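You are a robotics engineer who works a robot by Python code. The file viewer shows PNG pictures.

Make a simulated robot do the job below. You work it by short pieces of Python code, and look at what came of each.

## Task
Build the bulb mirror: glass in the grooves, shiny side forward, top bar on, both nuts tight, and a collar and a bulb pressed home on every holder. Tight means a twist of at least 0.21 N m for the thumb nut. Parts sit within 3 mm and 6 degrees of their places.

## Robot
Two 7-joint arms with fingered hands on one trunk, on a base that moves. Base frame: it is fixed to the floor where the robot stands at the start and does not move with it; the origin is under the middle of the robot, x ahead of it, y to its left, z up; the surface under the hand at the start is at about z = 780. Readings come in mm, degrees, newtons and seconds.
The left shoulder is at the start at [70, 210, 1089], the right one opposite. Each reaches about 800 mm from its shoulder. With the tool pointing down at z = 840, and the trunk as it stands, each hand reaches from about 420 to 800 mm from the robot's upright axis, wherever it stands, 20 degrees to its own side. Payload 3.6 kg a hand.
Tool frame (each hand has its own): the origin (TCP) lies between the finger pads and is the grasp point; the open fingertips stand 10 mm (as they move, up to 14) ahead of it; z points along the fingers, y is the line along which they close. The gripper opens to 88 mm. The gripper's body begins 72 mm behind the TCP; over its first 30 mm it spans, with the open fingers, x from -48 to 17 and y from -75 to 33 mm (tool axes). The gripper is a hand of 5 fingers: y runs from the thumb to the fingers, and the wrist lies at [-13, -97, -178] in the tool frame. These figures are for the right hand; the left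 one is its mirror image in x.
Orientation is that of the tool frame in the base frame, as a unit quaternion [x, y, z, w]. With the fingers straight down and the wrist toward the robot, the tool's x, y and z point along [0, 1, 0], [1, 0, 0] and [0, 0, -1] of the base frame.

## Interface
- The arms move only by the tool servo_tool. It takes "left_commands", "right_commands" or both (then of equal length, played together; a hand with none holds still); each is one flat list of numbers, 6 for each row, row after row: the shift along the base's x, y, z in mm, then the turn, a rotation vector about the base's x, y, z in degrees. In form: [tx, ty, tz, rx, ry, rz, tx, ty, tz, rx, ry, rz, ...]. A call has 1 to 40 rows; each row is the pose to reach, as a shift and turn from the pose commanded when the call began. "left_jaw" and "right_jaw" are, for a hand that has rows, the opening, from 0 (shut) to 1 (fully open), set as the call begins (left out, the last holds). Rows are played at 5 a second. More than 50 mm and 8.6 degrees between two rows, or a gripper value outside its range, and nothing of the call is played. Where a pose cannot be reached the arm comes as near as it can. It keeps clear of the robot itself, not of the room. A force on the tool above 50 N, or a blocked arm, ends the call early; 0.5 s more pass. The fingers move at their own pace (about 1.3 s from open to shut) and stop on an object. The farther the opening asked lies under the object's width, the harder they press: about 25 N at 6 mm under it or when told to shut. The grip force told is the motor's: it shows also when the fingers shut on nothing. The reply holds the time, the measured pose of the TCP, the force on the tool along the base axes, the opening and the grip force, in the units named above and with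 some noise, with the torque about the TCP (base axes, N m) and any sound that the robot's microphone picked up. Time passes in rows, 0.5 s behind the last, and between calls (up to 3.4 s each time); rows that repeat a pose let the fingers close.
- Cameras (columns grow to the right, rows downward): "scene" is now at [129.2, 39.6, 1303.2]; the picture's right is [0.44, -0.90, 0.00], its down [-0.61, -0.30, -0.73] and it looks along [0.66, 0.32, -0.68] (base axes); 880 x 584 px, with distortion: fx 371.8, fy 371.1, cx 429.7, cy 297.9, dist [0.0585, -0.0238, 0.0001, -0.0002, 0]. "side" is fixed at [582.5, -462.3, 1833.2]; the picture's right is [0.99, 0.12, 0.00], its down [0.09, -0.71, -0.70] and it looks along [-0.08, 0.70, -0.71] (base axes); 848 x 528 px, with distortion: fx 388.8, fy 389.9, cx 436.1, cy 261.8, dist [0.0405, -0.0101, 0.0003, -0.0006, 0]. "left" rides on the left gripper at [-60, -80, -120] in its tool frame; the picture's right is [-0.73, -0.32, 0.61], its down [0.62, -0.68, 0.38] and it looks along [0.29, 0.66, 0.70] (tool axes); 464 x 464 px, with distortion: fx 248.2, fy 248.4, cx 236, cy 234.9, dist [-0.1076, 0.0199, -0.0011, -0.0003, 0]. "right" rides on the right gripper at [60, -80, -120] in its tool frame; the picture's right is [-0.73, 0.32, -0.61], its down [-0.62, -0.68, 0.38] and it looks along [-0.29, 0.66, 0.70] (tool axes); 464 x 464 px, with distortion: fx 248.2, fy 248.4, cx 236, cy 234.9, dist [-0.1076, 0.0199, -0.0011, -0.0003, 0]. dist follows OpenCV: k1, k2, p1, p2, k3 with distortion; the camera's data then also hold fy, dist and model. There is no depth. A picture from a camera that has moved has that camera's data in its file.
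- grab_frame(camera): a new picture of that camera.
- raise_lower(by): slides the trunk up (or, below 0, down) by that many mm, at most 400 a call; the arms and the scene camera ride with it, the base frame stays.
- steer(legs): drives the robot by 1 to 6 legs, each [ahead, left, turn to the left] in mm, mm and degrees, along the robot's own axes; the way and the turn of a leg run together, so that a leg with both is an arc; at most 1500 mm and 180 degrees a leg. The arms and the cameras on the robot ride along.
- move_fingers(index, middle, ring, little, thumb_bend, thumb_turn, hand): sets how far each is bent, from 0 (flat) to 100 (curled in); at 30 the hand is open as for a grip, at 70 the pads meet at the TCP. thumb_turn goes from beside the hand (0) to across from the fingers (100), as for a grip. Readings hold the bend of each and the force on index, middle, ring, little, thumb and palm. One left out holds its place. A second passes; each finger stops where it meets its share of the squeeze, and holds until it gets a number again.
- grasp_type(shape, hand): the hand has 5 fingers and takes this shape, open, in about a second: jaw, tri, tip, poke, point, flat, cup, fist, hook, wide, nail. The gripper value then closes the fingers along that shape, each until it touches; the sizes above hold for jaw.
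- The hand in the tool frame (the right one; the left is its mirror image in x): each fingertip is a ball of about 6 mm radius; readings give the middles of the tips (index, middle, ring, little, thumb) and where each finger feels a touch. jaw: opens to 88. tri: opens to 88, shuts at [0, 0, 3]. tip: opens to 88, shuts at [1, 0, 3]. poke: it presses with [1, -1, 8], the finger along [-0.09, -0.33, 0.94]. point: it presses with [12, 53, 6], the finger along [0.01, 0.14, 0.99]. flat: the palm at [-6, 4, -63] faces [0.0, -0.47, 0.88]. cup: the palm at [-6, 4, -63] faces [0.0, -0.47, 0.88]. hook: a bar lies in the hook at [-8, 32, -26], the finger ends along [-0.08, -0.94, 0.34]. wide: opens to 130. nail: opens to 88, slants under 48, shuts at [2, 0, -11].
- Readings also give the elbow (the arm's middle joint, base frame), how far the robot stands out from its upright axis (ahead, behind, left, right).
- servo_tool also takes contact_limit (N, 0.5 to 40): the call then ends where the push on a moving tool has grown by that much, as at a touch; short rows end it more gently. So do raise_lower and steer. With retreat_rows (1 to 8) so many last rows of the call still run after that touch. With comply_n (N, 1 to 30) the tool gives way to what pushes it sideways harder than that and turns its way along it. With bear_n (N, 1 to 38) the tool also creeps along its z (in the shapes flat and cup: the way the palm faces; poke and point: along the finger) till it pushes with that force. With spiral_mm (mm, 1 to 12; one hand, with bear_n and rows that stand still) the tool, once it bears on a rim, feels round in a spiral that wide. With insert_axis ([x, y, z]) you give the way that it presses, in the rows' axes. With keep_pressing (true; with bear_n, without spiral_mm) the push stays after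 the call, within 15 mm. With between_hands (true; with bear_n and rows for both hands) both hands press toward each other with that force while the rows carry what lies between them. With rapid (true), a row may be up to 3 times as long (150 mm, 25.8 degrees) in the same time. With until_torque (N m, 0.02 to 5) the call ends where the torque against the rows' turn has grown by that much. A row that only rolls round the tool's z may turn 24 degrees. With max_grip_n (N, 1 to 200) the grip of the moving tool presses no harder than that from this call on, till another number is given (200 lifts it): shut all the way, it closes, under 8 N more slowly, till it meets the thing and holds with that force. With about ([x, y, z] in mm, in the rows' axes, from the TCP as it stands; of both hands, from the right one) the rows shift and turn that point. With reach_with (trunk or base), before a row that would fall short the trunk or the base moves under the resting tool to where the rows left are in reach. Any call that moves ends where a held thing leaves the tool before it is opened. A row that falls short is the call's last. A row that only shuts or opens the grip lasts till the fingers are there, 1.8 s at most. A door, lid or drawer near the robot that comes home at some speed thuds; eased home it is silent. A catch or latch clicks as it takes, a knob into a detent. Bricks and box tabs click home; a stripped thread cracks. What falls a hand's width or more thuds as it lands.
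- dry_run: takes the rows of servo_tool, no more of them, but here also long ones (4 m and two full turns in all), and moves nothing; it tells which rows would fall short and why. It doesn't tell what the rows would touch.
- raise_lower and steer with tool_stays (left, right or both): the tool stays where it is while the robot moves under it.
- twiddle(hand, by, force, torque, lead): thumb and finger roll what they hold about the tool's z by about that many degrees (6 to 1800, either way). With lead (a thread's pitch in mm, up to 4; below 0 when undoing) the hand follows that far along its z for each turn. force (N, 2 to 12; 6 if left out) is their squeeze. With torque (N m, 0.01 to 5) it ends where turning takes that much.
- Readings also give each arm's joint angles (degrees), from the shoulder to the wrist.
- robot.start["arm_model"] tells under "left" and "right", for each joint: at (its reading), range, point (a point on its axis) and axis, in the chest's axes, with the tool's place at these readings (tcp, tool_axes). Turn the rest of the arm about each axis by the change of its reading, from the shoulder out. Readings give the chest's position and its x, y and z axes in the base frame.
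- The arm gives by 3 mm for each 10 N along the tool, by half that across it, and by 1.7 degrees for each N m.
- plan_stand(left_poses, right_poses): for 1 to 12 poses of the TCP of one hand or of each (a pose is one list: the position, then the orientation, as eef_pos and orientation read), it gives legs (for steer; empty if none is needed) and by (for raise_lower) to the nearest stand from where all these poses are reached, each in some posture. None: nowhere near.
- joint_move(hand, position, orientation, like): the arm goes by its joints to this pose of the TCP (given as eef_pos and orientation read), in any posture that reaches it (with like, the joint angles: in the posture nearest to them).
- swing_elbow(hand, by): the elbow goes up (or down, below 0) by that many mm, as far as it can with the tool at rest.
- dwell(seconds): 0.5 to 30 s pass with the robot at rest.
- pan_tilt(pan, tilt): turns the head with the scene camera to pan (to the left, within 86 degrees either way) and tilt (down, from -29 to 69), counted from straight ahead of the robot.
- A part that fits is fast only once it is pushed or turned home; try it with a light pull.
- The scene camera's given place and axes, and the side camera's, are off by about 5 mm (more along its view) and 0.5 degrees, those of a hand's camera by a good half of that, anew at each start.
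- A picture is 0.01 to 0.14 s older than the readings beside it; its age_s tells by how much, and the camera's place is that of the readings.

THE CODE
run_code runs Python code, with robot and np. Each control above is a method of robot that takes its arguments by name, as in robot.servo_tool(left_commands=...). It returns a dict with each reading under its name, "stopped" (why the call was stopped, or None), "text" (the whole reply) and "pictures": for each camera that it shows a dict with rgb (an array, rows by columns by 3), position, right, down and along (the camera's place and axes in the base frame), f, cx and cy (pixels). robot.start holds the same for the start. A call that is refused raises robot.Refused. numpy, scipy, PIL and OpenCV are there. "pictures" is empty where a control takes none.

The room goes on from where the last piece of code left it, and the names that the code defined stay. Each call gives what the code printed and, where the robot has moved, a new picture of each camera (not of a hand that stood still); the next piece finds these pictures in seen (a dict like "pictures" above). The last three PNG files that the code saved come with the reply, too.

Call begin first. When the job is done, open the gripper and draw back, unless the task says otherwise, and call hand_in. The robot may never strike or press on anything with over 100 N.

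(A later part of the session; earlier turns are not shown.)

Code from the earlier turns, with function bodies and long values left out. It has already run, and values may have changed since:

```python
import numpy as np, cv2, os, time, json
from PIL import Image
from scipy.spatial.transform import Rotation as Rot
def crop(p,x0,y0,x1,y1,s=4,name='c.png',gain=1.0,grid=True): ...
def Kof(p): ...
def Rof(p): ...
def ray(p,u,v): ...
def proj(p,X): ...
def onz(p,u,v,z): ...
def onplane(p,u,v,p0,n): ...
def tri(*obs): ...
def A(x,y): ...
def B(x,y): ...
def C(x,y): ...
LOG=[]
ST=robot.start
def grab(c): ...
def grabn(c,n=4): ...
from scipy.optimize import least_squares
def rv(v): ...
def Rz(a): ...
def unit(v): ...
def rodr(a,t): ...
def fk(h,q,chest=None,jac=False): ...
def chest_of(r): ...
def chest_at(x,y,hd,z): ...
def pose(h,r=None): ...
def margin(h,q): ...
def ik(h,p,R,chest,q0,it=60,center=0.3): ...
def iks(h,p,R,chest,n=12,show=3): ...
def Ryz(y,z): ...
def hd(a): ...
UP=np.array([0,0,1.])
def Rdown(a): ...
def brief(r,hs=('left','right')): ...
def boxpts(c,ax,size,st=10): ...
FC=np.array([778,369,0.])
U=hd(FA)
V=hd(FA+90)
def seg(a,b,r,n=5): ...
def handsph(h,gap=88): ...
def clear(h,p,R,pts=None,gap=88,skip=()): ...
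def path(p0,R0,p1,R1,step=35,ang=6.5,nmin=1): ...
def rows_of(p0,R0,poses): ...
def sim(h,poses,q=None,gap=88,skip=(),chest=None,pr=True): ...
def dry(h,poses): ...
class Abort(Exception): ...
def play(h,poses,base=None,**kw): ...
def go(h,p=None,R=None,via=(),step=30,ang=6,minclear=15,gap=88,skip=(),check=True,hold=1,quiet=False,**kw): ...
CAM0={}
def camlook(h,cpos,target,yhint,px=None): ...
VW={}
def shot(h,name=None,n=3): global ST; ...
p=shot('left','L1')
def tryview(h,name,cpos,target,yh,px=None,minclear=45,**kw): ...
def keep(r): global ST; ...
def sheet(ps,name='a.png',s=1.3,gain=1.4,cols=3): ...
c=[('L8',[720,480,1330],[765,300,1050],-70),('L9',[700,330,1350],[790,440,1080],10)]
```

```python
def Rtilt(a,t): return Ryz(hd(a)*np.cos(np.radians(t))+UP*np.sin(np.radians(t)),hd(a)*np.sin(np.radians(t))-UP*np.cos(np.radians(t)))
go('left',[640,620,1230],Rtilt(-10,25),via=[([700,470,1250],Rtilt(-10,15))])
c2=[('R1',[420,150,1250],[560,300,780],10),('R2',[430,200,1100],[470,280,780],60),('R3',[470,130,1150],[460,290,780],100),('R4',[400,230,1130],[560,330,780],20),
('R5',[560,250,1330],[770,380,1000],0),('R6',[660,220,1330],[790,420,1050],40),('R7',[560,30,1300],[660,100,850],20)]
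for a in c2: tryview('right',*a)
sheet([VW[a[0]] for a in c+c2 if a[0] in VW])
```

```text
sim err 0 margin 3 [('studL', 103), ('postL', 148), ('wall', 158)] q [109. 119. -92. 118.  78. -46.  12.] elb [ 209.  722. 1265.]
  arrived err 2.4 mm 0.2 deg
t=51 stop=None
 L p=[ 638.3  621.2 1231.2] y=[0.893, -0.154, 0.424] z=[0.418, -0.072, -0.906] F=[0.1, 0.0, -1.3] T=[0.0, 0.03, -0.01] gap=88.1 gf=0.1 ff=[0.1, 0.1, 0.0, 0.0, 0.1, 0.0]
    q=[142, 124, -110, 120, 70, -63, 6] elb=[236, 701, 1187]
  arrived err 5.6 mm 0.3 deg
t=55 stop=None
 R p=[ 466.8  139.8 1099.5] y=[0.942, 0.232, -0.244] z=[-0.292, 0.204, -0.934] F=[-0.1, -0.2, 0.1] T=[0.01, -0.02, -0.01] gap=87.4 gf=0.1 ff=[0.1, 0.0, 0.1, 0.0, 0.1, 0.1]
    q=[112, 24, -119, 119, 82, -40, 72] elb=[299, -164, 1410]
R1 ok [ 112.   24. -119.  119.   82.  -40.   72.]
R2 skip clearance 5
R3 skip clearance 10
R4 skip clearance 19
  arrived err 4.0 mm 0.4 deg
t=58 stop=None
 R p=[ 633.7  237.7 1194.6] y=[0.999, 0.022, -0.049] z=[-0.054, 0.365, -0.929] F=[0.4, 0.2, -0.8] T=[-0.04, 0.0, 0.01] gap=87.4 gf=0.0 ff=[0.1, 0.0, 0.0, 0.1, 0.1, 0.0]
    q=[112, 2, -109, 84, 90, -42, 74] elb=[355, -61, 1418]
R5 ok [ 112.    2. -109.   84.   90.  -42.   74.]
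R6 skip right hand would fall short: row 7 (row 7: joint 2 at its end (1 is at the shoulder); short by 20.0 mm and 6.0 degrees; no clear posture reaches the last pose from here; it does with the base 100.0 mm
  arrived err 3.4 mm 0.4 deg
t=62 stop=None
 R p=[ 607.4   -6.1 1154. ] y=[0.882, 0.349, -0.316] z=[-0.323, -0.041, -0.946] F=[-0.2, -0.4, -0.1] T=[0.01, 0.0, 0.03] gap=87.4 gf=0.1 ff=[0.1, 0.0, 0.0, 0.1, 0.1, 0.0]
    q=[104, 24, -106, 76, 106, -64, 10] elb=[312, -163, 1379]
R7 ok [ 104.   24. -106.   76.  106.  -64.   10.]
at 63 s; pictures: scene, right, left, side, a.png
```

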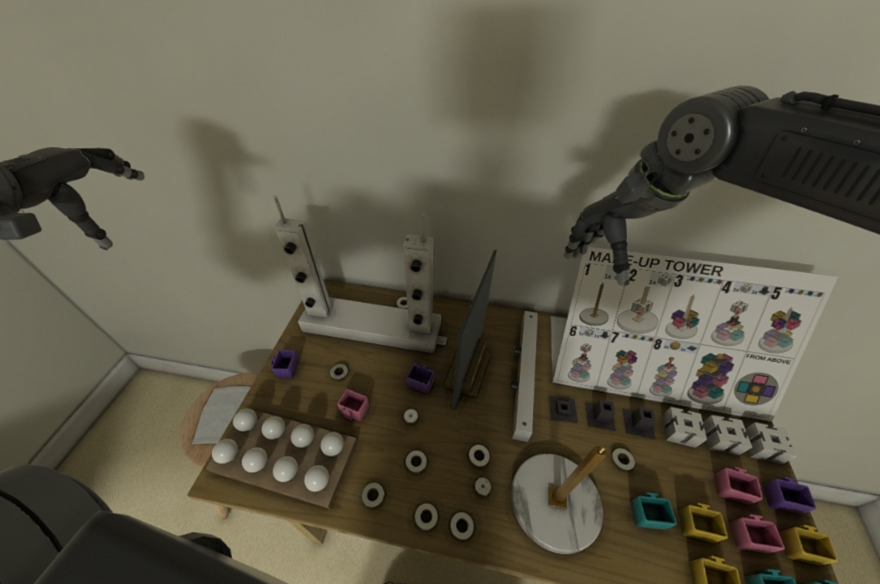

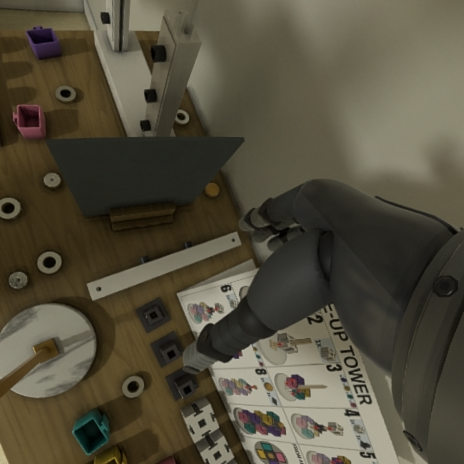

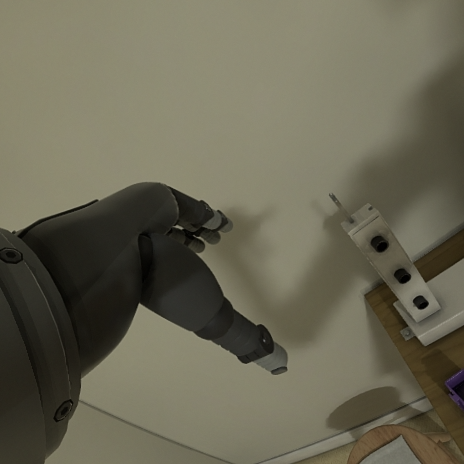

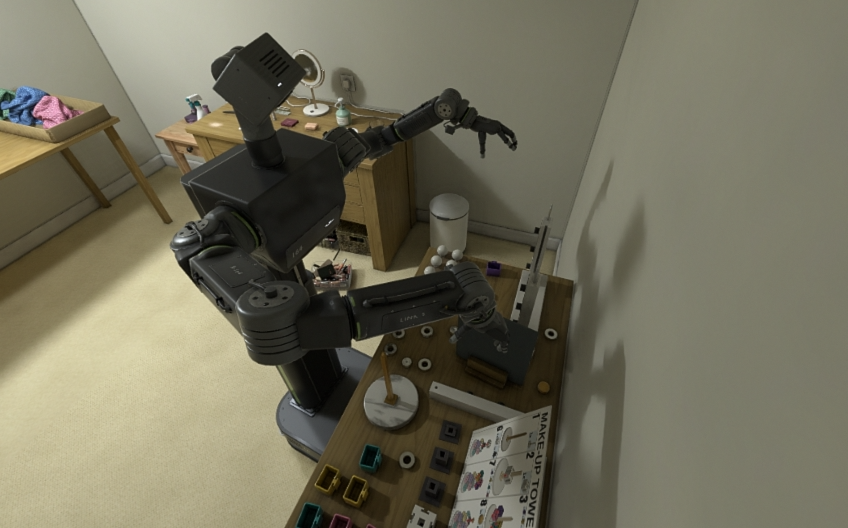

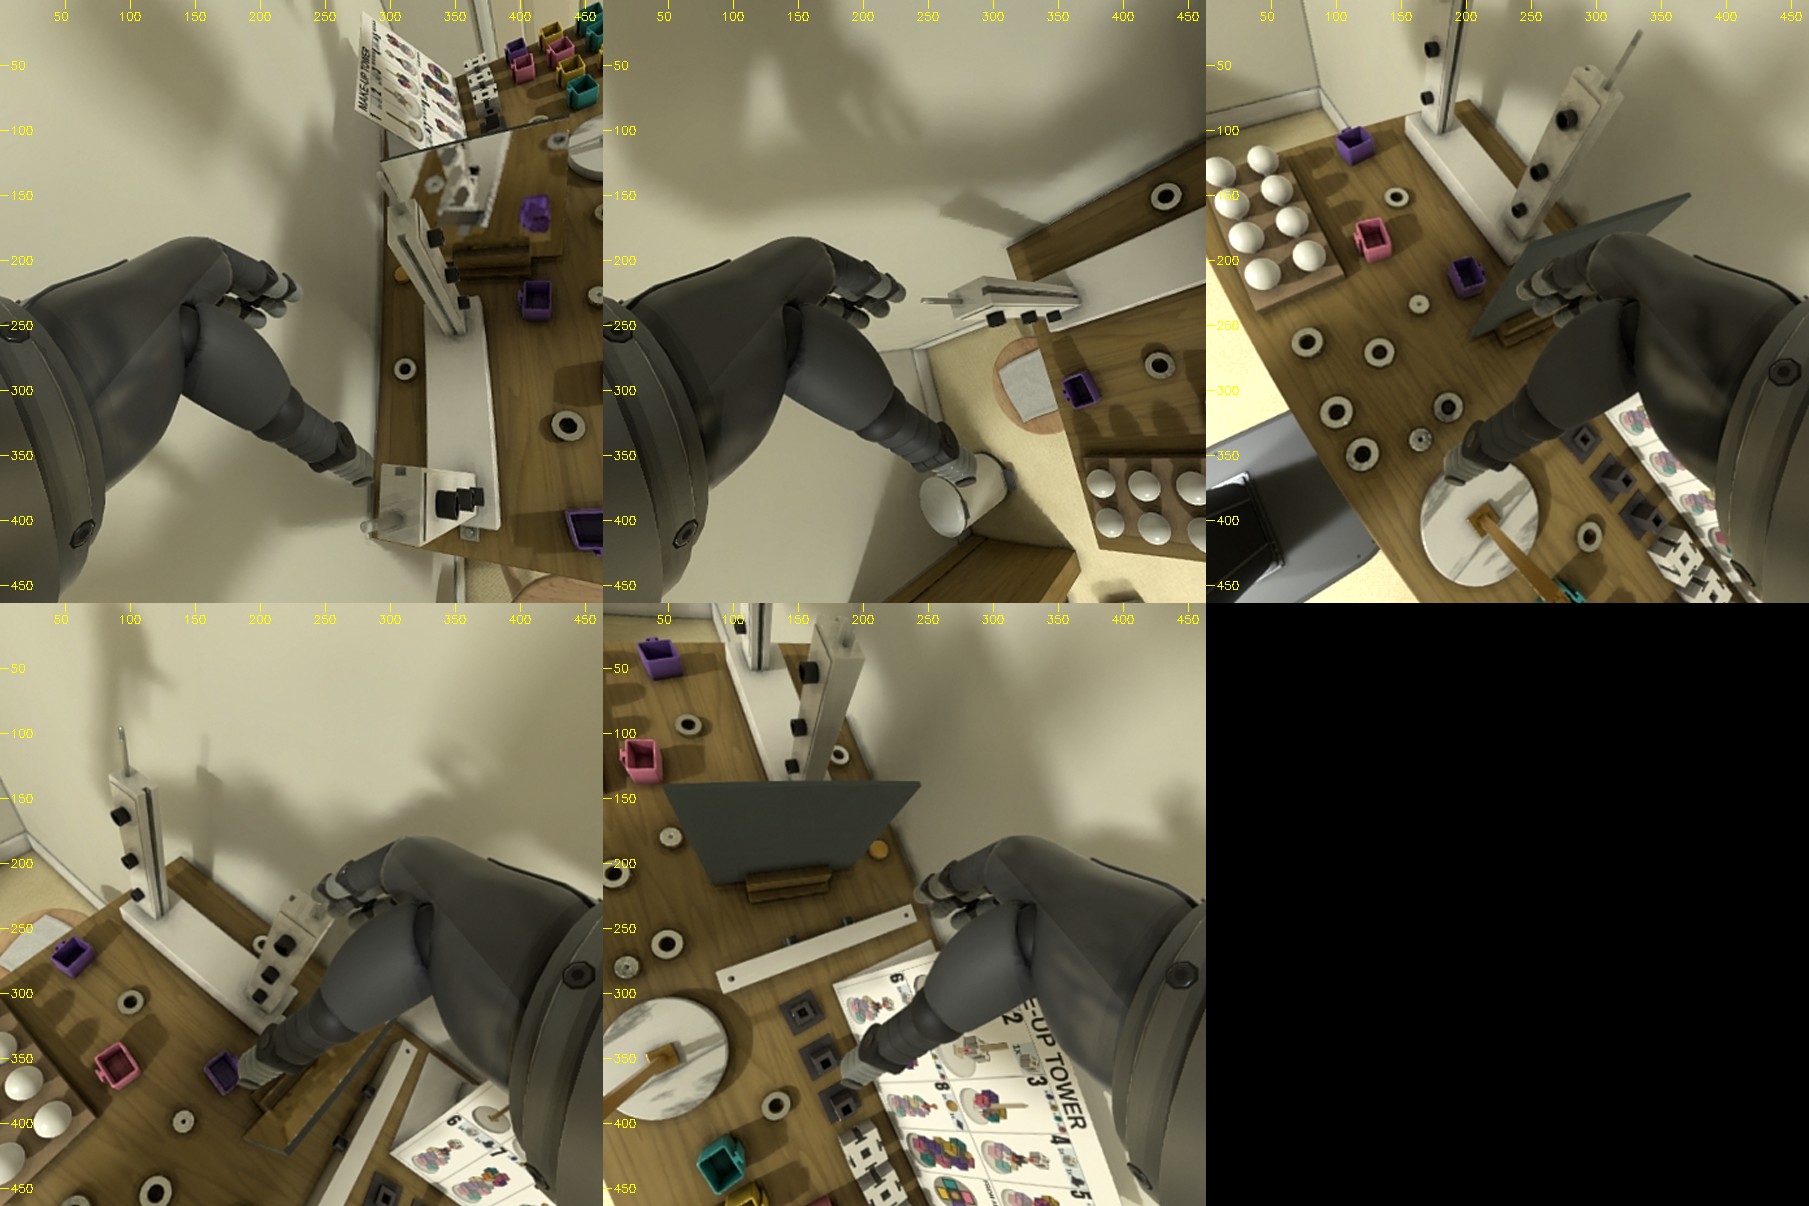

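```python
c3=[('R8',[470,120,1290],[500,250,780],80),('R9',[430,230,1220],[500,300,780],60),('R10',[390,260,1130],[470,330,780],40),('R11',[400,200,1260],[500,200,780],-30),('R12',[440,-20,1270],[500,30,780],-10)]
for a in c3: tryview('right',*a,minclear=35)
sheet([VW[a[0]] for a in c3 if a[0] in VW])
```

```text
R8 ok [101.  12. -98.  88. 108. -68. -27.]
  arrived err 3.2 mm 0.3 deg
t=68 stop=None
 R p=[ 501.7  218.5 1082.4] y=[0.48, 0.799, -0.364] z=[-0.135, -0.342, -0.93] F=[-0.1, -0.1, -0.2] T=[0.02, -0.01, 0.01] gap=87.4 gf=0.1 ff=[0.0, 0.1, 0.1, 0.0, 0.0, 0.0]
    q=[102, 1, -108, 96, 93, -57, 14] elb=[370, -59, 1372]
R9 ok [ 102.    1. -108.   96.   93.  -57.   14.]
R10 ok [  95.   -2. -118.  104.   70.  -48.   55.]
R11 ok [ 113.   18. -111.  131.   83.  -67.  124.]
R12 ok [ 112.   51. -117.  114.   96.  -64.   50.]
at 79 s; pictures: scene, right, side, a.png
```

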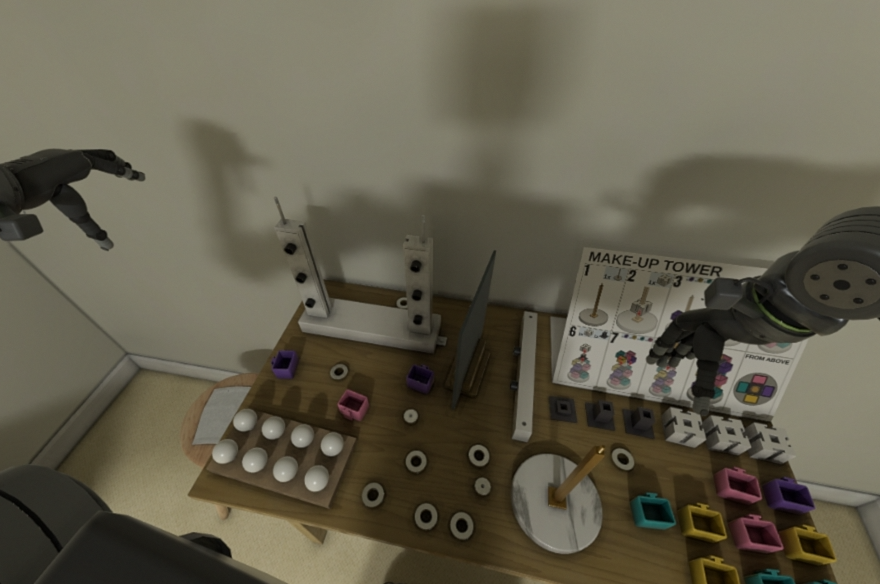

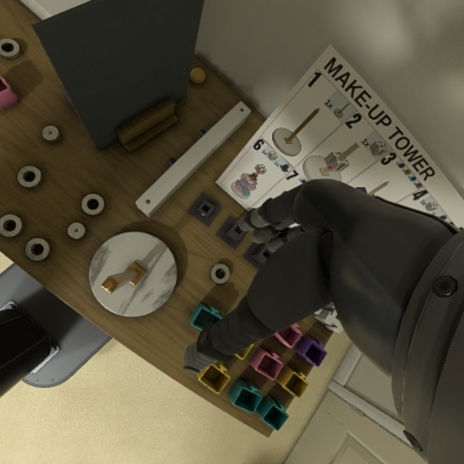

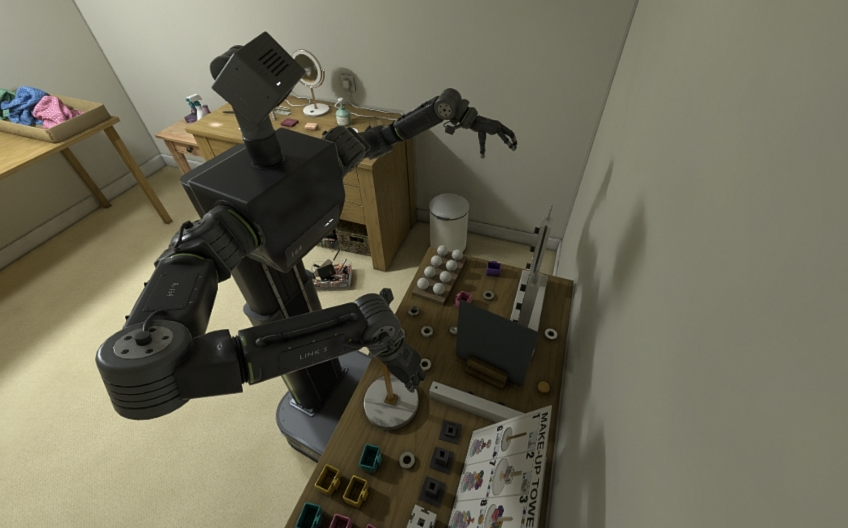

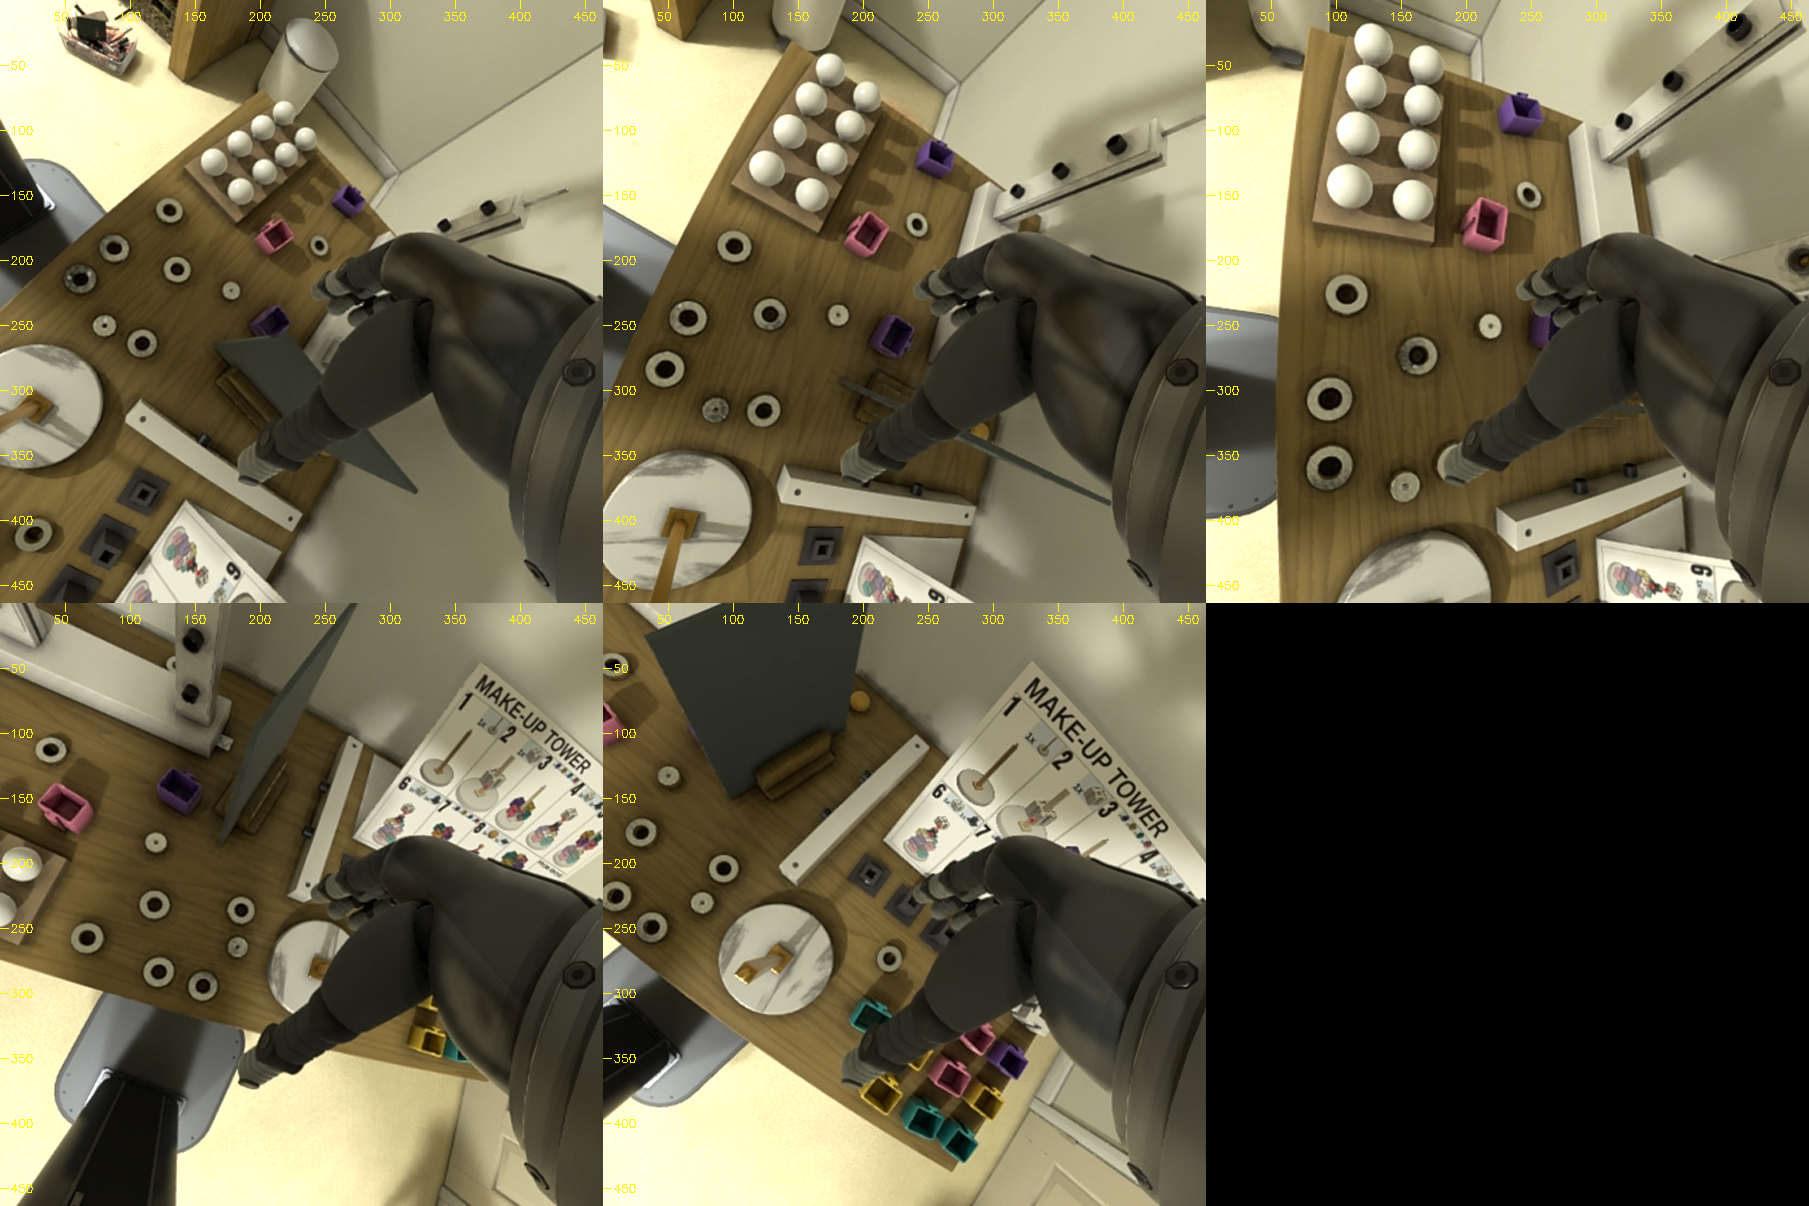

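```python
from scipy import ndimage as ndi
def rect(p,c,n,half=35,res=.5,e1=None,img=None):
    n=unit(n)
    if e1 is None: e1=np.cross([0,1,0] if abs(n[1])<.9 else [1,0,0],n)
    e1=unit(e1);e2=np.cross(n,e1)
    if np.isscalar(half): half=(half,half)
    g=np.arange(-half[0],half[0]+1e-6,res);g2=np.arange(-half[1],half[1]+1e-6,res);a,b=np.meshgrid(g,g2)
    X=np.array(c)+a[...,None]*e1+b[...,None]*e2
    uv=fproj(p,X.reshape(-1,3)).reshape(*a.shape,2).astype(np.float32)
    im=cv2.remap((p['rgb'] if img is None else img).astype(np.float32),uv[...,0],uv[...,1],cv2.INTER_CUBIC)
    return im,e1,e2,uv
def fproj(p,X):
    c=(np.atleast_2d(X)-p['position'])@Rof(p);x=c[:,0]/c[:,2];y=c[:,1]/c[:,2];r2=x*x+y*y;k1,k2,p1,p2,k3=p['dist']
    f=1+k1*r2+k2*r2*r2
    return np.stack([p['f']*(x*f+2*p1*x*y+p2*(r2+2*x*x))+p['cx'],p['fy']*(y*f+p1*(r2+2*y*y)+2*p2*x*y)+p['cy']],1)
def circfit(g,cx,cy,r,w,sign=-1,nang=72):
    th=np.linspace(0,2*np.pi,nang,endpoint=False)
    for it in range(3):
        rs=np.arange(r-w,r+w,.25)
        prof=ndi.map_coordinates(g,[cy+np.outer(np.sin(th),rs),cx+np.outer(np.cos(th),rs)],order=1)
        d=sign*ndi.gaussian_filter1d(prof,3,axis=1,order=1,mode='nearest');i=d.argmax(1);st=d.max(1);rr=rs[i]
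        x=cx+rr*np.cos(th);y=cy+rr*np.sin(th)
        s=least_squares(lambda a:np.hypot(x-a[0],y-a[1])-a[2],[cx,cy,r],loss='cauchy',f_scale=.5);cx,cy,r=s.x
    return cx,cy,r,np.mean(np.abs(s.fun)<1.2)
def findring(p,c,n,ro,ri,search=12,res=.5):
    half=ro+search+6
    im,e1,e2,uv=rect(p,c,n,half,res);g=im[...,2]
    k=int((ro+4)/res);yy,xx=np.mgrid[-k:k+1,-k:k+1]*res;rr=np.hypot(xx,yy)
    T=ndi.gaussian_filter(((rr<ro)&(rr>ri)).astype(np.float32),1.5)
    m=cv2.matchTemplate(g,T,cv2.TM_CCOEFF_NORMED);j,i=np.unravel_index(m.argmax(),m.shape)
    cx,cy,r,q=circfit(g,i+k,j+k,ro/res,2.5/res)
    X=np.array(c)+(cx*res-half)*e1+(cy*res-half)*e2
    rin=0
    if ri>4: rin=circfit(g,cx,cy,ri/res,2.5/res,+1)[2]*res
    px=fproj(p,X)[0];rp=ro*p['f']/np.linalg.norm(X-p['position'])
    ok=m.max()>.6 and q>.8 and rp+1<px[0]<p['rgb'].shape[1]-rp-1 and rp+1<px[1]<p['rgb'].shape[0]-rp-1
    return dict(X=X,px=px,r=r*res,rin=rin,q=q,m=m.max(),ok=ok)
F={'c1':[406,325,788],'c2':[463,250,788],'c3':[378,234,788],'c4':[363,172,788],'c5':[476,131,788],'c6':[653,424,788],'c7':[860,289,788],'c8':[468,-136,788],'n1':[549,262,792],'n2':[420,132,792]}
b0=np.array([420,418,832.]);b1=np.array([478,403,832.]);dv=hd(72)*60
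for i in range(4): F['bf%d'%i]=b0+dv*i;F['bb%d'%i]=b1+dv*i
F={k:np.array(v,float) for k,v in F.items()}
RAD={'c':(18,9),'n':(12.5,2.5),'b':(20,0)}
def detect(views,search=12):
    obs=[]
    for vn,p in views.items():
        for k,c in F.items():
            cc=(c-p['position'])@Rof(p)
            if cc[2]<50 or np.hypot(cc[0],cc[1])/cc[2]>1.5: continue
            n=UP if k[0]!='b' else unit(p['position']-c)
            d=findring(p,c,n,*RAD[k[0]],search=search)
            if d['ok']: obs.append((vn,k,d))
    return obs
obs=detect(VW)
for k in F:
    o=[(v,d) for v,kk,d in obs if kk==k]
    if len(o)>1:
        X,e=tri(*[(VW[v],*d['px']) for v,d in o]);print(k,len(o),X,'res',e,'r %.1f rin %.1f'%(np.median([d['r'] for v,d in o]),np.median([d['rin'] for v,d in o])))
    else: print(k,len(o))
```

```text
c1 9 [411.2 326.5 796.9] res [1.  1.3 0.6 0.3 1.9 2.1 1.3 1.9 2.6] r 19.2 rin 10.3
c2 10 [465.8 252.1 793.5] res [0.5 1.2 0.5 0.1 1.5 2.9 1.3 2.5 2.5 3. ] r 19.3 rin 10.2
c3 8 [377.7 234.  796.1] res [0.3 1.1 1.1 1.3 2.3 1.2 2.6 2.5] r 19.2 rin 10.2
c4 8 [363.8 174.4 793.7] res [1.4 1.1 0.8 3.  1.4 2.9 2.1 2.4] r 19.2 rin 10.3
c5 10 [475.7 133.7 792.8] res [0.1 0.3 0.2 1.3 0.5 1.9 3.9 1.5 2.  2.2] r 19.2 rin 10.2
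c6 15 [657.9 426.2 791.5] res [1.8 1.9 1.8 1.2 1.6 1.9 0.8 0.3 2.4 3.1 3.8 2.8 1.2 1.3 3.6] r 19.1 rin 10.2
c7 4 [860.  290.5 790.9] res [0.8 1.6 1.  0.7] r 19.2 rin 10.3
c8 5 [ 469.2 -133.2  791.2] res [2.3 0.1 0.6 4.  1.1] r 19.1 rin 10.3
n1 13 [551.9 264.4 795.9] res [0.6 1.7 1.6 0.2 1.5 1.4 2.2 2.6 3.4 1.2 2.2 2.8 2.8] r 13.9 rin 0.0
n2 9 [421.7 133.4 796. ] res [1.3 0.8 0.7 1.7 3.5 1.2 2.6 2.3 2. ] r 13.9 rin 0.0
bf0 8 [429.1 419.1 831.5] res [1.3 1.8 0.6 0.3 2.5 1.7 1.5 1.2] r 19.7 rin 0.0
bb0 10 [486.2 403.8 829.1] res [1.  2.2 1.2 0.6 2.2 3.4 2.2 1.2 1.7 2.8] r 19.7 rin 0.0
bf1 6 [445.1 475.8 830.9] res [1.3 2.1 2.8 1.6 1.6 1. ] r 19.7 rin 0.0
bb1 8 [502.3 461.4 828.4] res [1.1 2.4 1.6 2.7 3.6 2.  1.4 1.1] r 19.7 rin 0.0
bf2 6 [461.8 533.2 830. ] res [1.2 0.2 2.7 1.9 1.3 1.3] r 19.8 rin 0.0
bb2 6 [518.6 517.6 829.2] res [1.4 0.5 2.8 1.8 1.2 1.4] r 19.9 rin 0.0
bf3 5 [477.3 591.  829.2] res [1.6 0.3 1.2 2.2 0.9] r 19.8 rin 0.0
bb3 5 [534.4 574.9 829.2] res [1.6 1.2 0.7 3.5 1.5] r 19.8 rin 0.0
at 79 s; pictures: none, as the robot has not moved
```

```python
def corr(p,x):
    q=dict(p);R=Rof(p);q['position']=np.array(p['position'])+R@x[:3];R2=R@rv(x[3:6])
    q['right'],q['down'],q['along']=R2.T
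    return q
def wcorr(p,x):
    q=dict(p);R2=rv(x[3:6])@Rof(p);q['position']=np.array(p['position'])+x[:3];q['right'],q['down'],q['along']=R2.T;return q
def BA(views,obs,pervw=(.4,.1),off=False):
    keys=sorted({k for v,k,d in obs});vs=sorted({v for v,k,d in obs});nk=len(keys)
    by={v:([keys.index(k) for vv,k,d in obs if vv==v],np.array([d['px'] for vv,k,d in obs if vv==v])) for v in vs}
    def res(x,full=True):
        cl={'left':x[:6],'right':x[6:12]};Xs=x[15:15+3*nk].reshape(-1,3);pv=x[15+3*nk:].reshape(-1,6);out=[]
        for i,v in enumerate(vs):
            p=views[v];q=wcorr(corr(p,cl[p['cam']]),pv[i])
            if p['cam']=='right': q['position']=q['position']+x[12:15]
            out.append(((fproj(q,Xs[by[v][0]])-by[v][1])/.15).ravel())
        if not full: return out
        out+=[x[:12]/np.array([3,3,3,.5,.5,.5]*2),x[12:15]/(3 if off else .01),(pv/np.repeat(pervw,3)).ravel()]
        return np.concatenate(out)
    x0=np.r_[np.zeros(15),np.concatenate([F[k] for k in keys]),np.zeros(6*len(vs))]
    s=least_squares(res,x0,loss='soft_l1',f_scale=2);x=s.x
    sd=np.sqrt(np.diag(np.linalg.inv(s.jac.T@s.jac)))
    print('cost',s.cost,'px rms',np.sqrt(np.mean(np.concatenate(res(x,False))**2))*.15)
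    print('L',x[:6].round(2).tolist(),sd[:6].round(2).tolist());print('R',x[6:12].round(2).tolist(),sd[6:12].round(2).tolist());print('off',x[12:15])
    return x,{k:x[15+3*i:18+3*i] for i,k in enumerate(keys)},{v:x[15+3*nk+6*i:21+3*nk+6*i] for i,v in enumerate(vs)}
x,Xs,pv=BA(VW,obs)
for k,v in Xs.items(): print(k,v,end='; ')
print()
for v,a in pv.items(): print(v,a.round(2).tolist())
x2,Xs2,pv2=BA(VW,obs,off=True)
for h in ('left','right'):
    a=np.array([np.r_[p['Rt'].T@(p['position']-p['tcp']),np.degrees(Rot.from_matrix(CAM0[h][1].T@p['Rt'].T@Rof(p)).as_rotvec())] for p in VW.values() if p['cam']==h]);print(h,a.mean(0).round(2).tolist(),a.std(0).round(2).tolist())
```

```text
cost 29.86286459990393 px rms 0.05151055721975398
L [1.74, 1.49, -2.56, 0.33, -0.24, 0.23] [0.61, 0.51, 0.99, 0.08, 0.07, 0.08]
R [0.59, 2.36, -2.77, 0.05, -0.05, -0.26] [0.6, 0.59, 1.05, 0.08, 0.07, 0.08]
off [ 0. -0. -0.]
bb0 [485.1 404.6 825.3]; bb1 [501.4 462.4 825.2]; bb2 [517.8 520.2 824.8]; bb3 [534.3 578.1 824.6]; bf0 [427.3 421.1 825.2]; bf1 [443.7 478.8 825.1]; bf2 [460.1 536.5 825. ]; bf3 [476.5 594.4 824.7]; c1 [409.  326.5 791. ]; c2 [464.2 251.1 790.9]; c3 [375.  232.3 791. ]; c4 [361.1 172.2 791.1]; c5 [474.  131.9 791.1]; c6 [657.4 426.2 791. ]; c7 [859.4 289.5 792.7]; c8 [ 468.1 -136.4  791.9]; n1 [550.7 263.4 795.1]; n2 [419.7 131.  795. ]; 
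L1 [-0.03, -0.01, 0.03, 0.02, -0.01, -0.04]
L2 [0.23, 0.13, -0.09, 0.01, -0.07, -0.0]
L3 [-0.23, 0.16, 0.5, 0.04, -0.02, 0.04]
L4 [-0.03, 0.01, -0.27, -0.02, 0.04, 0.03]
L6 [0.2, 0.06, -0.43, 0.05, -0.03, -0.04]
L7 [0.0, -0.03, 0.18, -0.09, -0.03, -0.02]
L8 [-0.16, 0.03, -0.0, 0.02, 0.11, -0.03]
L9 [0.02, -0.04, 0.1, -0.02, -0.03, 0.01]
R1 [-0.17, -0.17, 0.32, 0.03, 0.04, 0.05]
R10 [0.23, -0.2, 0.37, 0.03, -0.04, -0.01]
R11 [0.17, 0.12, -0.33, 0.01, -0.01, 0.01]
R12 [-0.04, -0.22, 0.06, -0.11, -0.0, 0.03]
R5 [0.12, -0.03, -0.06, -0.04, -0.05, -0.03]
R7 [-0.01, 0.14, -0.34, 0.01, 0.01, 0.05]
R8 [0.18, -0.14, 0.17, -0.06, -0.05, -0.08]
R9 [-0.58, 0.18, -0.21, 0.04, 0.16, -0.03]
cost 28.979124213622946 px rms 0.05096886378558622
L [1.84, 1.35, -2.38, 0.32, -0.24, 0.21] [0.75, 0.54, 1.21, 0.08, 0.07, 0.08]
R [0.4, 1.96, -2.45, 0.05, -0.07, -0.27] [0.71, 0.66, 1.51, 0.08, 0.07, 0.09]
off [-0.1 -1.   0.1]
left [-59.98, -79.21, -120.45, -0.08, 0.0, -0.03] [0.82, 0.54, 0.5, 0.06, 0.09, 0.08]
right [59.4, -79.14, -120.23, 0.1, -0.01, -0.05] [0.66, 0.83, 0.63, 0.07, 0.06, 0.06]
at 79 s; pictures: none, as the robot has not moved
```

```python
CC={'left':x[:6].copy(),'right':x[6:12].copy()}
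VW0=dict(VW)
VW={v:wcorr(corr(p,CC[p['cam']]),pv.get(v,np.zeros(6))) for v,p in VW0.items()}
F.update(Xs)
def shot(h,name=None,n=3,nd=2):
    rs=[robot.dwell(seconds=.5) for _ in range(nd)]; keep(rs[-1])
    p=corr(grabn(h,n),CC[h])
    p['tcp']=pose(h)[0];p['Rt']=pose(h)[1]
    if name: VW[name]=p
    return p
def ortho(p,c,e1,e2,half,res=.25,gain=1.5,tick=10,label=''):
    # e1 -> right, e2 -> down
    im,_,_,_=rect(p,c,np.cross(e1,e2),half,res,e1)
    if np.isscalar(half): half=(half,half)
    im=im*gain if gain else (im-np.percentile(im,1))/(np.percentile(im,99.5)-np.percentile(im,1)+1)*255
    im=np.ascontiguousarray(np.clip(im,0,255).astype(np.uint8));H,W=im.shape[:2]
    for a in range(-int(half[0]//tick)*tick,int(half[0])+1,tick):
        X=int(round((a+half[0])/res));cv2.line(im,(X,0),(X,6),(255,255,0),1);cv2.putText(im,str(a),(X-8,17),0,.33,(255,255,0),1)
        for b in range(-int(half[1]//tick)*tick,int(half[1])+1,tick):
            Y=int(round((b+half[1])/res));cv2.circle(im,(X,Y),2 if a==b==0 else 1,(255,0,0) if a==b==0 else (0,200,255),-1)
    for b in range(-int(half[1]//tick)*tick,int(half[1])+1,tick):
        Y=int(round((b+half[1])/res));cv2.putText(im,str(b),(2,Y+4),0,.33,(255,255,0),1)
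    cv2.putText(im,label,(W//2,H-5),0,.5,(0,255,0),1)
    return im
def save(ims,name='a.png',cols=None):
    cols=cols or len(ims);H=max(i.shape[0] for i in ims);W=max(i.shape[1] for i in ims)
    ims=[np.pad(i,((0,H-i.shape[0]+2),(0,W-i.shape[1]+2),(0,0))) for i in ims]
    while len(ims)%cols: ims.append(ims[0]*0)
    Image.fromarray(np.vstack([np.hstack(ims[i:i+cols]) for i in range(0,len(ims),cols)])).save(name)
save([ortho(VW[v],FC+V*124+UP*1081,-V,-U,45,.2,0,label=v) for v in ['L6','L8','L9','R5']]+[ortho(VW[v],FC-V*124+UP*1081,-V,-U,45,.2,0,label=v) for v in ['L6','L8','R5','R1']],'a.png',4)
save([crop(VW['L8'],285,340,365,430,8,None,1.4),crop(VW['L9'],235,200,315,260,8,None,1.4),crop(VW['L6'],320,80,420,190,7,None,1.4)],'b.png')
```

```text
at 79 s; pictures: a.png
```

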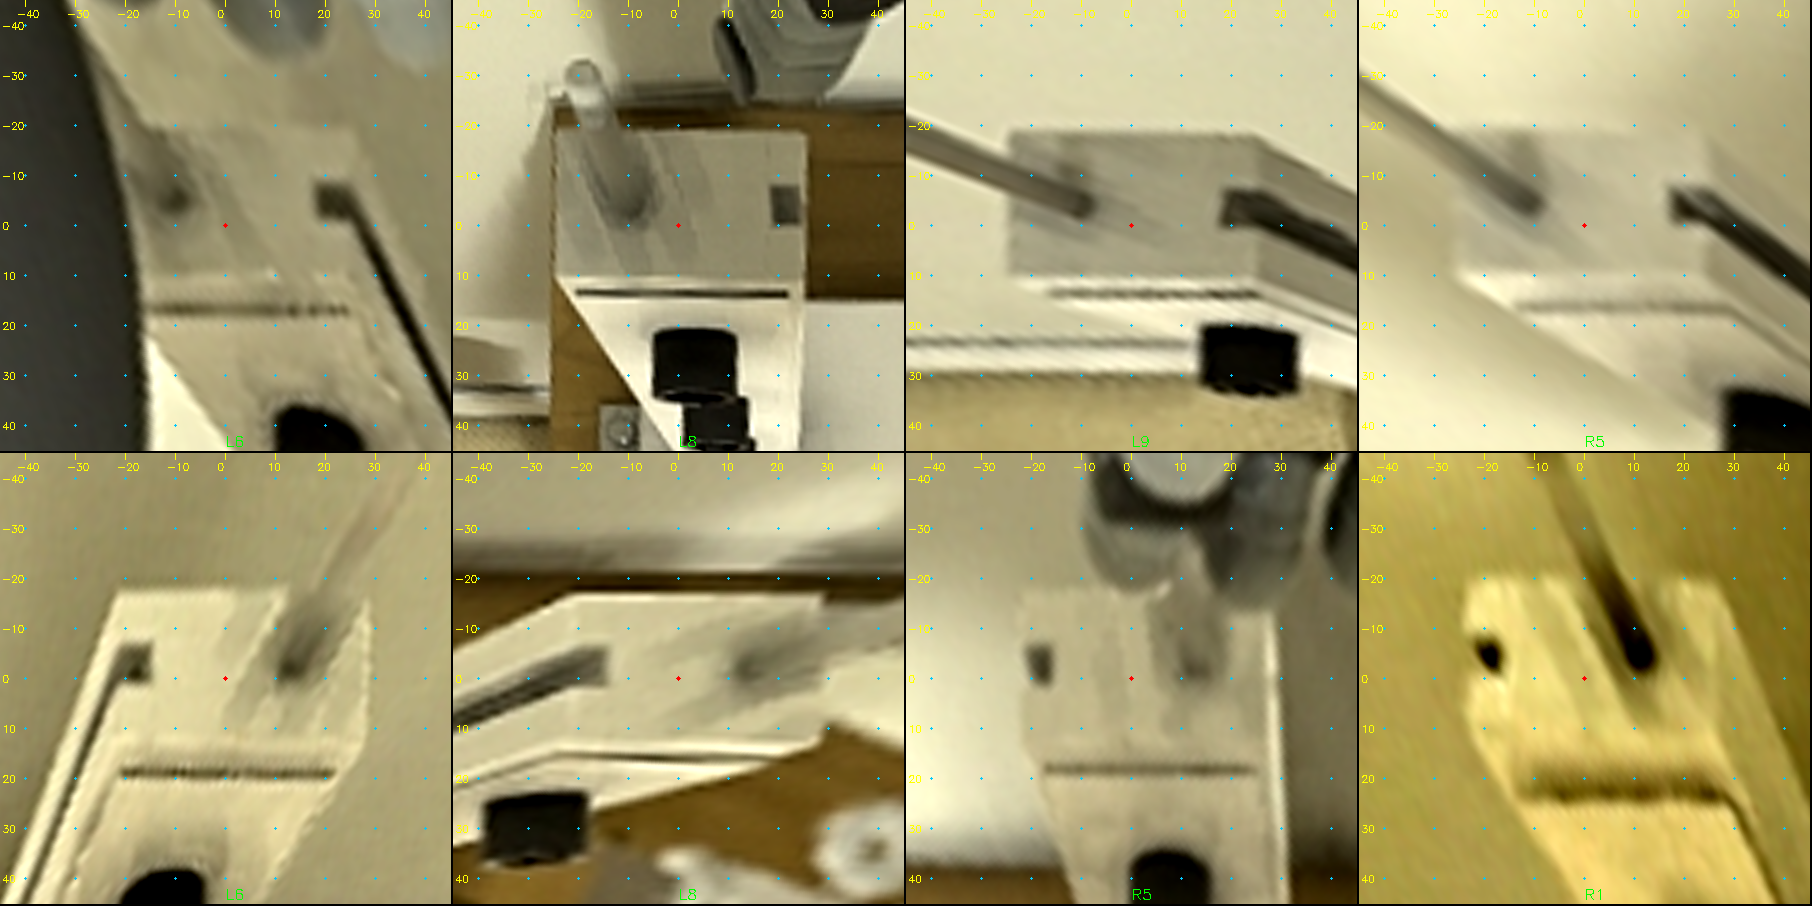

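```python
HM={}
poly={'left':[(0,222),(90,195),(150,177),(185,190),(238,215),(236,245),(212,262),(235,295),(280,330),(295,372),(275,382),(195,340),(140,312),(90,380),(60,464),(0,464)],
'right':[(464,222),(385,192),(322,173),(285,188),(234,215),(236,245),(256,262),(235,295),(190,330),(176,372),(198,382),(275,340),(332,312),(385,380),(410,464),(464,464)]}
for h in poly:
    m=np.zeros((464,464),np.uint8);cv2.fillPoly(m,[np.array(poly[h])],1);HM[h]=m
def boxedges(c,R,size,cam):
    s=np.array(size)/2.;out=[];l=R.T@(cam-c)
    vis=lambda ax,sg: sg*l[ax]>s[ax]
    for ax in range(3):
        a,b=[i for i in range(3) if i!=ax]
        for sa in (-1,1):
            for sb in (-1,1):
                p0=np.zeros(3);p0[a]=sa*s[a];p0[b]=sb*s[b];p1=p0.copy();p0[ax]=-s[ax];p1[ax]=s[ax]
                out.append((c+R@p0,c+R@p1,vis(a,sa) or vis(b,sb)))
    return out
def edgefit(model,x0,views,sig,w=(4,2.5,1.5,1.2),thr=2.0,mask=True,draw=None,step=3):
    # model(x,cam)-> list of (A,B,visible)
    x=np.array(x0,float);x0=x.copy()
    G=[ndi.gaussian_filter(p['rgb'].astype(np.float32),(.6,.6,0)) for p in views]
    for ww in w:
        M=[]
        for p,g in zip(views,G):
            E=model(x,p['position']);idx=[];ts=[]
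            for i,(a,b,v) in enumerate(E):
                if not v: continue
                n=max(1,int(np.linalg.norm(b-a)/step));idx+=[i]*n;ts+=list((np.arange(n)+.5)/n)
            idx=np.array(idx);ts=np.array(ts)[:,None];A_=np.array([e[0] for e in E])[idx];B_=np.array([e[1] for e in E])[idx]
            X=A_+(B_-A_)*ts;cc=(X-p['position'])@Rof(p);uv=fproj(p,X);t=fproj(p,X+(B_-A_)*.01)-uv;t/=np.linalg.norm(t,axis=1)[:,None]+1e-9;nn=np.c_[-t[:,1],t[:,0]]
            H,W=g.shape[:2];ok=(cc[:,2]>30)&(np.hypot(cc[:,0],cc[:,1])<1.6*cc[:,2])&(uv[:,0]>5)&(uv[:,0]<W-6)&(uv[:,1]>5)&(uv[:,1]<H-6)
            if mask and p.get('cam') in HM:
                mm=p.get('mask',HM[p['cam']]);ok[ok]&=mm[uv[ok,1].astype(int),uv[ok,0].astype(int)]==0
            s=np.arange(-ww-.25,ww+.26,.125);Q=uv[:,None]+s[None,:,None]*nn[:,None]
            pr=np.stack([ndi.map_coordinates(g[...,c],[Q[...,1],Q[...,0]],order=3,mode='nearest') for c in (0,2)],-1)
            d=np.linalg.norm(np.gradient(pr,.125,axis=1),axis=2)/1.4;j=d.argmax(1);ok&=(d.max(1)>thr)&(j>0)&(j<len(s)-1)
            M.append((idx[ok],ts[ok],Q[np.arange(len(j)),j][ok],nn[ok]))
        def res(x):
            o=[]
            for p,(idx,ts,q,nn) in zip(views,M):
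                if len(idx)==0: continue
                E=model(x,p['position']);A_=np.array([e[0] for e in E])[idx];B_=np.array([e[1] for e in E])[idx]
                o.append(((fproj(p,A_+(B_-A_)*ts)-q)*nn).sum(1))
            return np.concatenate(o+[(x-x0)/np.array(sig)*.3])
        s=least_squares(res,x,loss='cauchy',f_scale=.35,x_scale=np.array(sig,float));x=s.x
    print('edgefit n',[len(m[0]) for m in M],'med',np.median(np.abs(s.fun)).round(2),'x',x.round(2).tolist())
    if draw: save([overlay(p,model(x,p['position'])) for p in views],draw,min(4,len(views)) if len(views)!=4 else 2)
    return x
def overlay(p,E,size=450,gain=1.4,col=(0,255,0)):
    L=[fproj(p,np.linspace(a,b,8)) for a,b,v in E if v];al=np.vstack(L);H,W=p['rgb'].shape[:2]
    al=al[(al[:,0]>0)&(al[:,0]<W)&(al[:,1]>0)&(al[:,1]<H)]
    if len(al)==0: return np.zeros((10,10,3),np.uint8)
    x0,y0=np.maximum(al.min(0)-12,0).astype(int);x1,y1=(al.max(0)+12).astype(int);s=size/max(x1-x0,y1-y0)
    im=crop(p,x0,y0,x1,y1,s,None,gain,False)
    for l in L: cv2.polylines(im,[np.clip(((l-[x0,y0]+.5)*s-.5)*8,-1e6,1e6).astype(np.int32)],False,col,1,cv2.LINE_AA,3)
    return im
def mframe(x,cam):
    cx,cy,yaw,zt,w,d,sp,zb=x;R=Rz(yaw);c=np.array([cx,cy,(zt+zb)/2])
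    return boxedges(c+R[:,1]*sp/2,R,(d,w,zt-zb),cam)+boxedges(c-R[:,1]*sp/2,R,(d,w,zt-zb),cam)
c0=FC+U*3.3-V*1.7
xf=edgefit(mframe,[c0[0],c0[1],-11.7,1082,50,30,250,811],[VW[v] for v in ['L1','L4','L6','L8','L9','R1','R5','R7']],[3,3,1,3,2,2,2,5],w=(2.5,1.5,1.2),draw='a.png')
def mbox(x,cam):
    R=Rz(x[3])@rv([x[4],x[5],0]);return boxedges(np.array(x[:3]),R,x[6:9],cam)
xg=edgefit(mbox,[665,140,920,-21.6,0,0,210,5,266],[VW[v] for v in ['L1','L2','L7','L8','R1','R7','R8','R12']],[5,5,5,2,1,1,5,1,5],draw='b.png')
xb=edgefit(mbox,[651,15,805,-13.3,0,0,300,30,48],[VW[v] for v in ['L1','L2','R7','R8','R9','R10','R11','R12']],[5,5,5,2,.1,.1,5,3,5],draw='c.png')
```

```text
edgefit n [348, 383, 529, 489, 279, 456, 525, 309] med 0.27 x [780.08, 366.68, -11.8, 1081.94, 49.48, 29.42, 250.15, 822.46]
edgefit n [249, 244, 381, 258, 289, 307, 305, 312] med 0.18 x [663.59, 137.92, 923.89, -21.79, -0.05, -0.06, 212.05, 5.35, 258.44]
edgefit n [227, 228, 203, 246, 305, 334, 328, 344] med 0.16 x [650.9, 13.03, 804.94, -13.57, 0.06, -0.22, 299.51, 30.14, 43.35]
at 79 s; pictures: a.png, b.png, c.png
```

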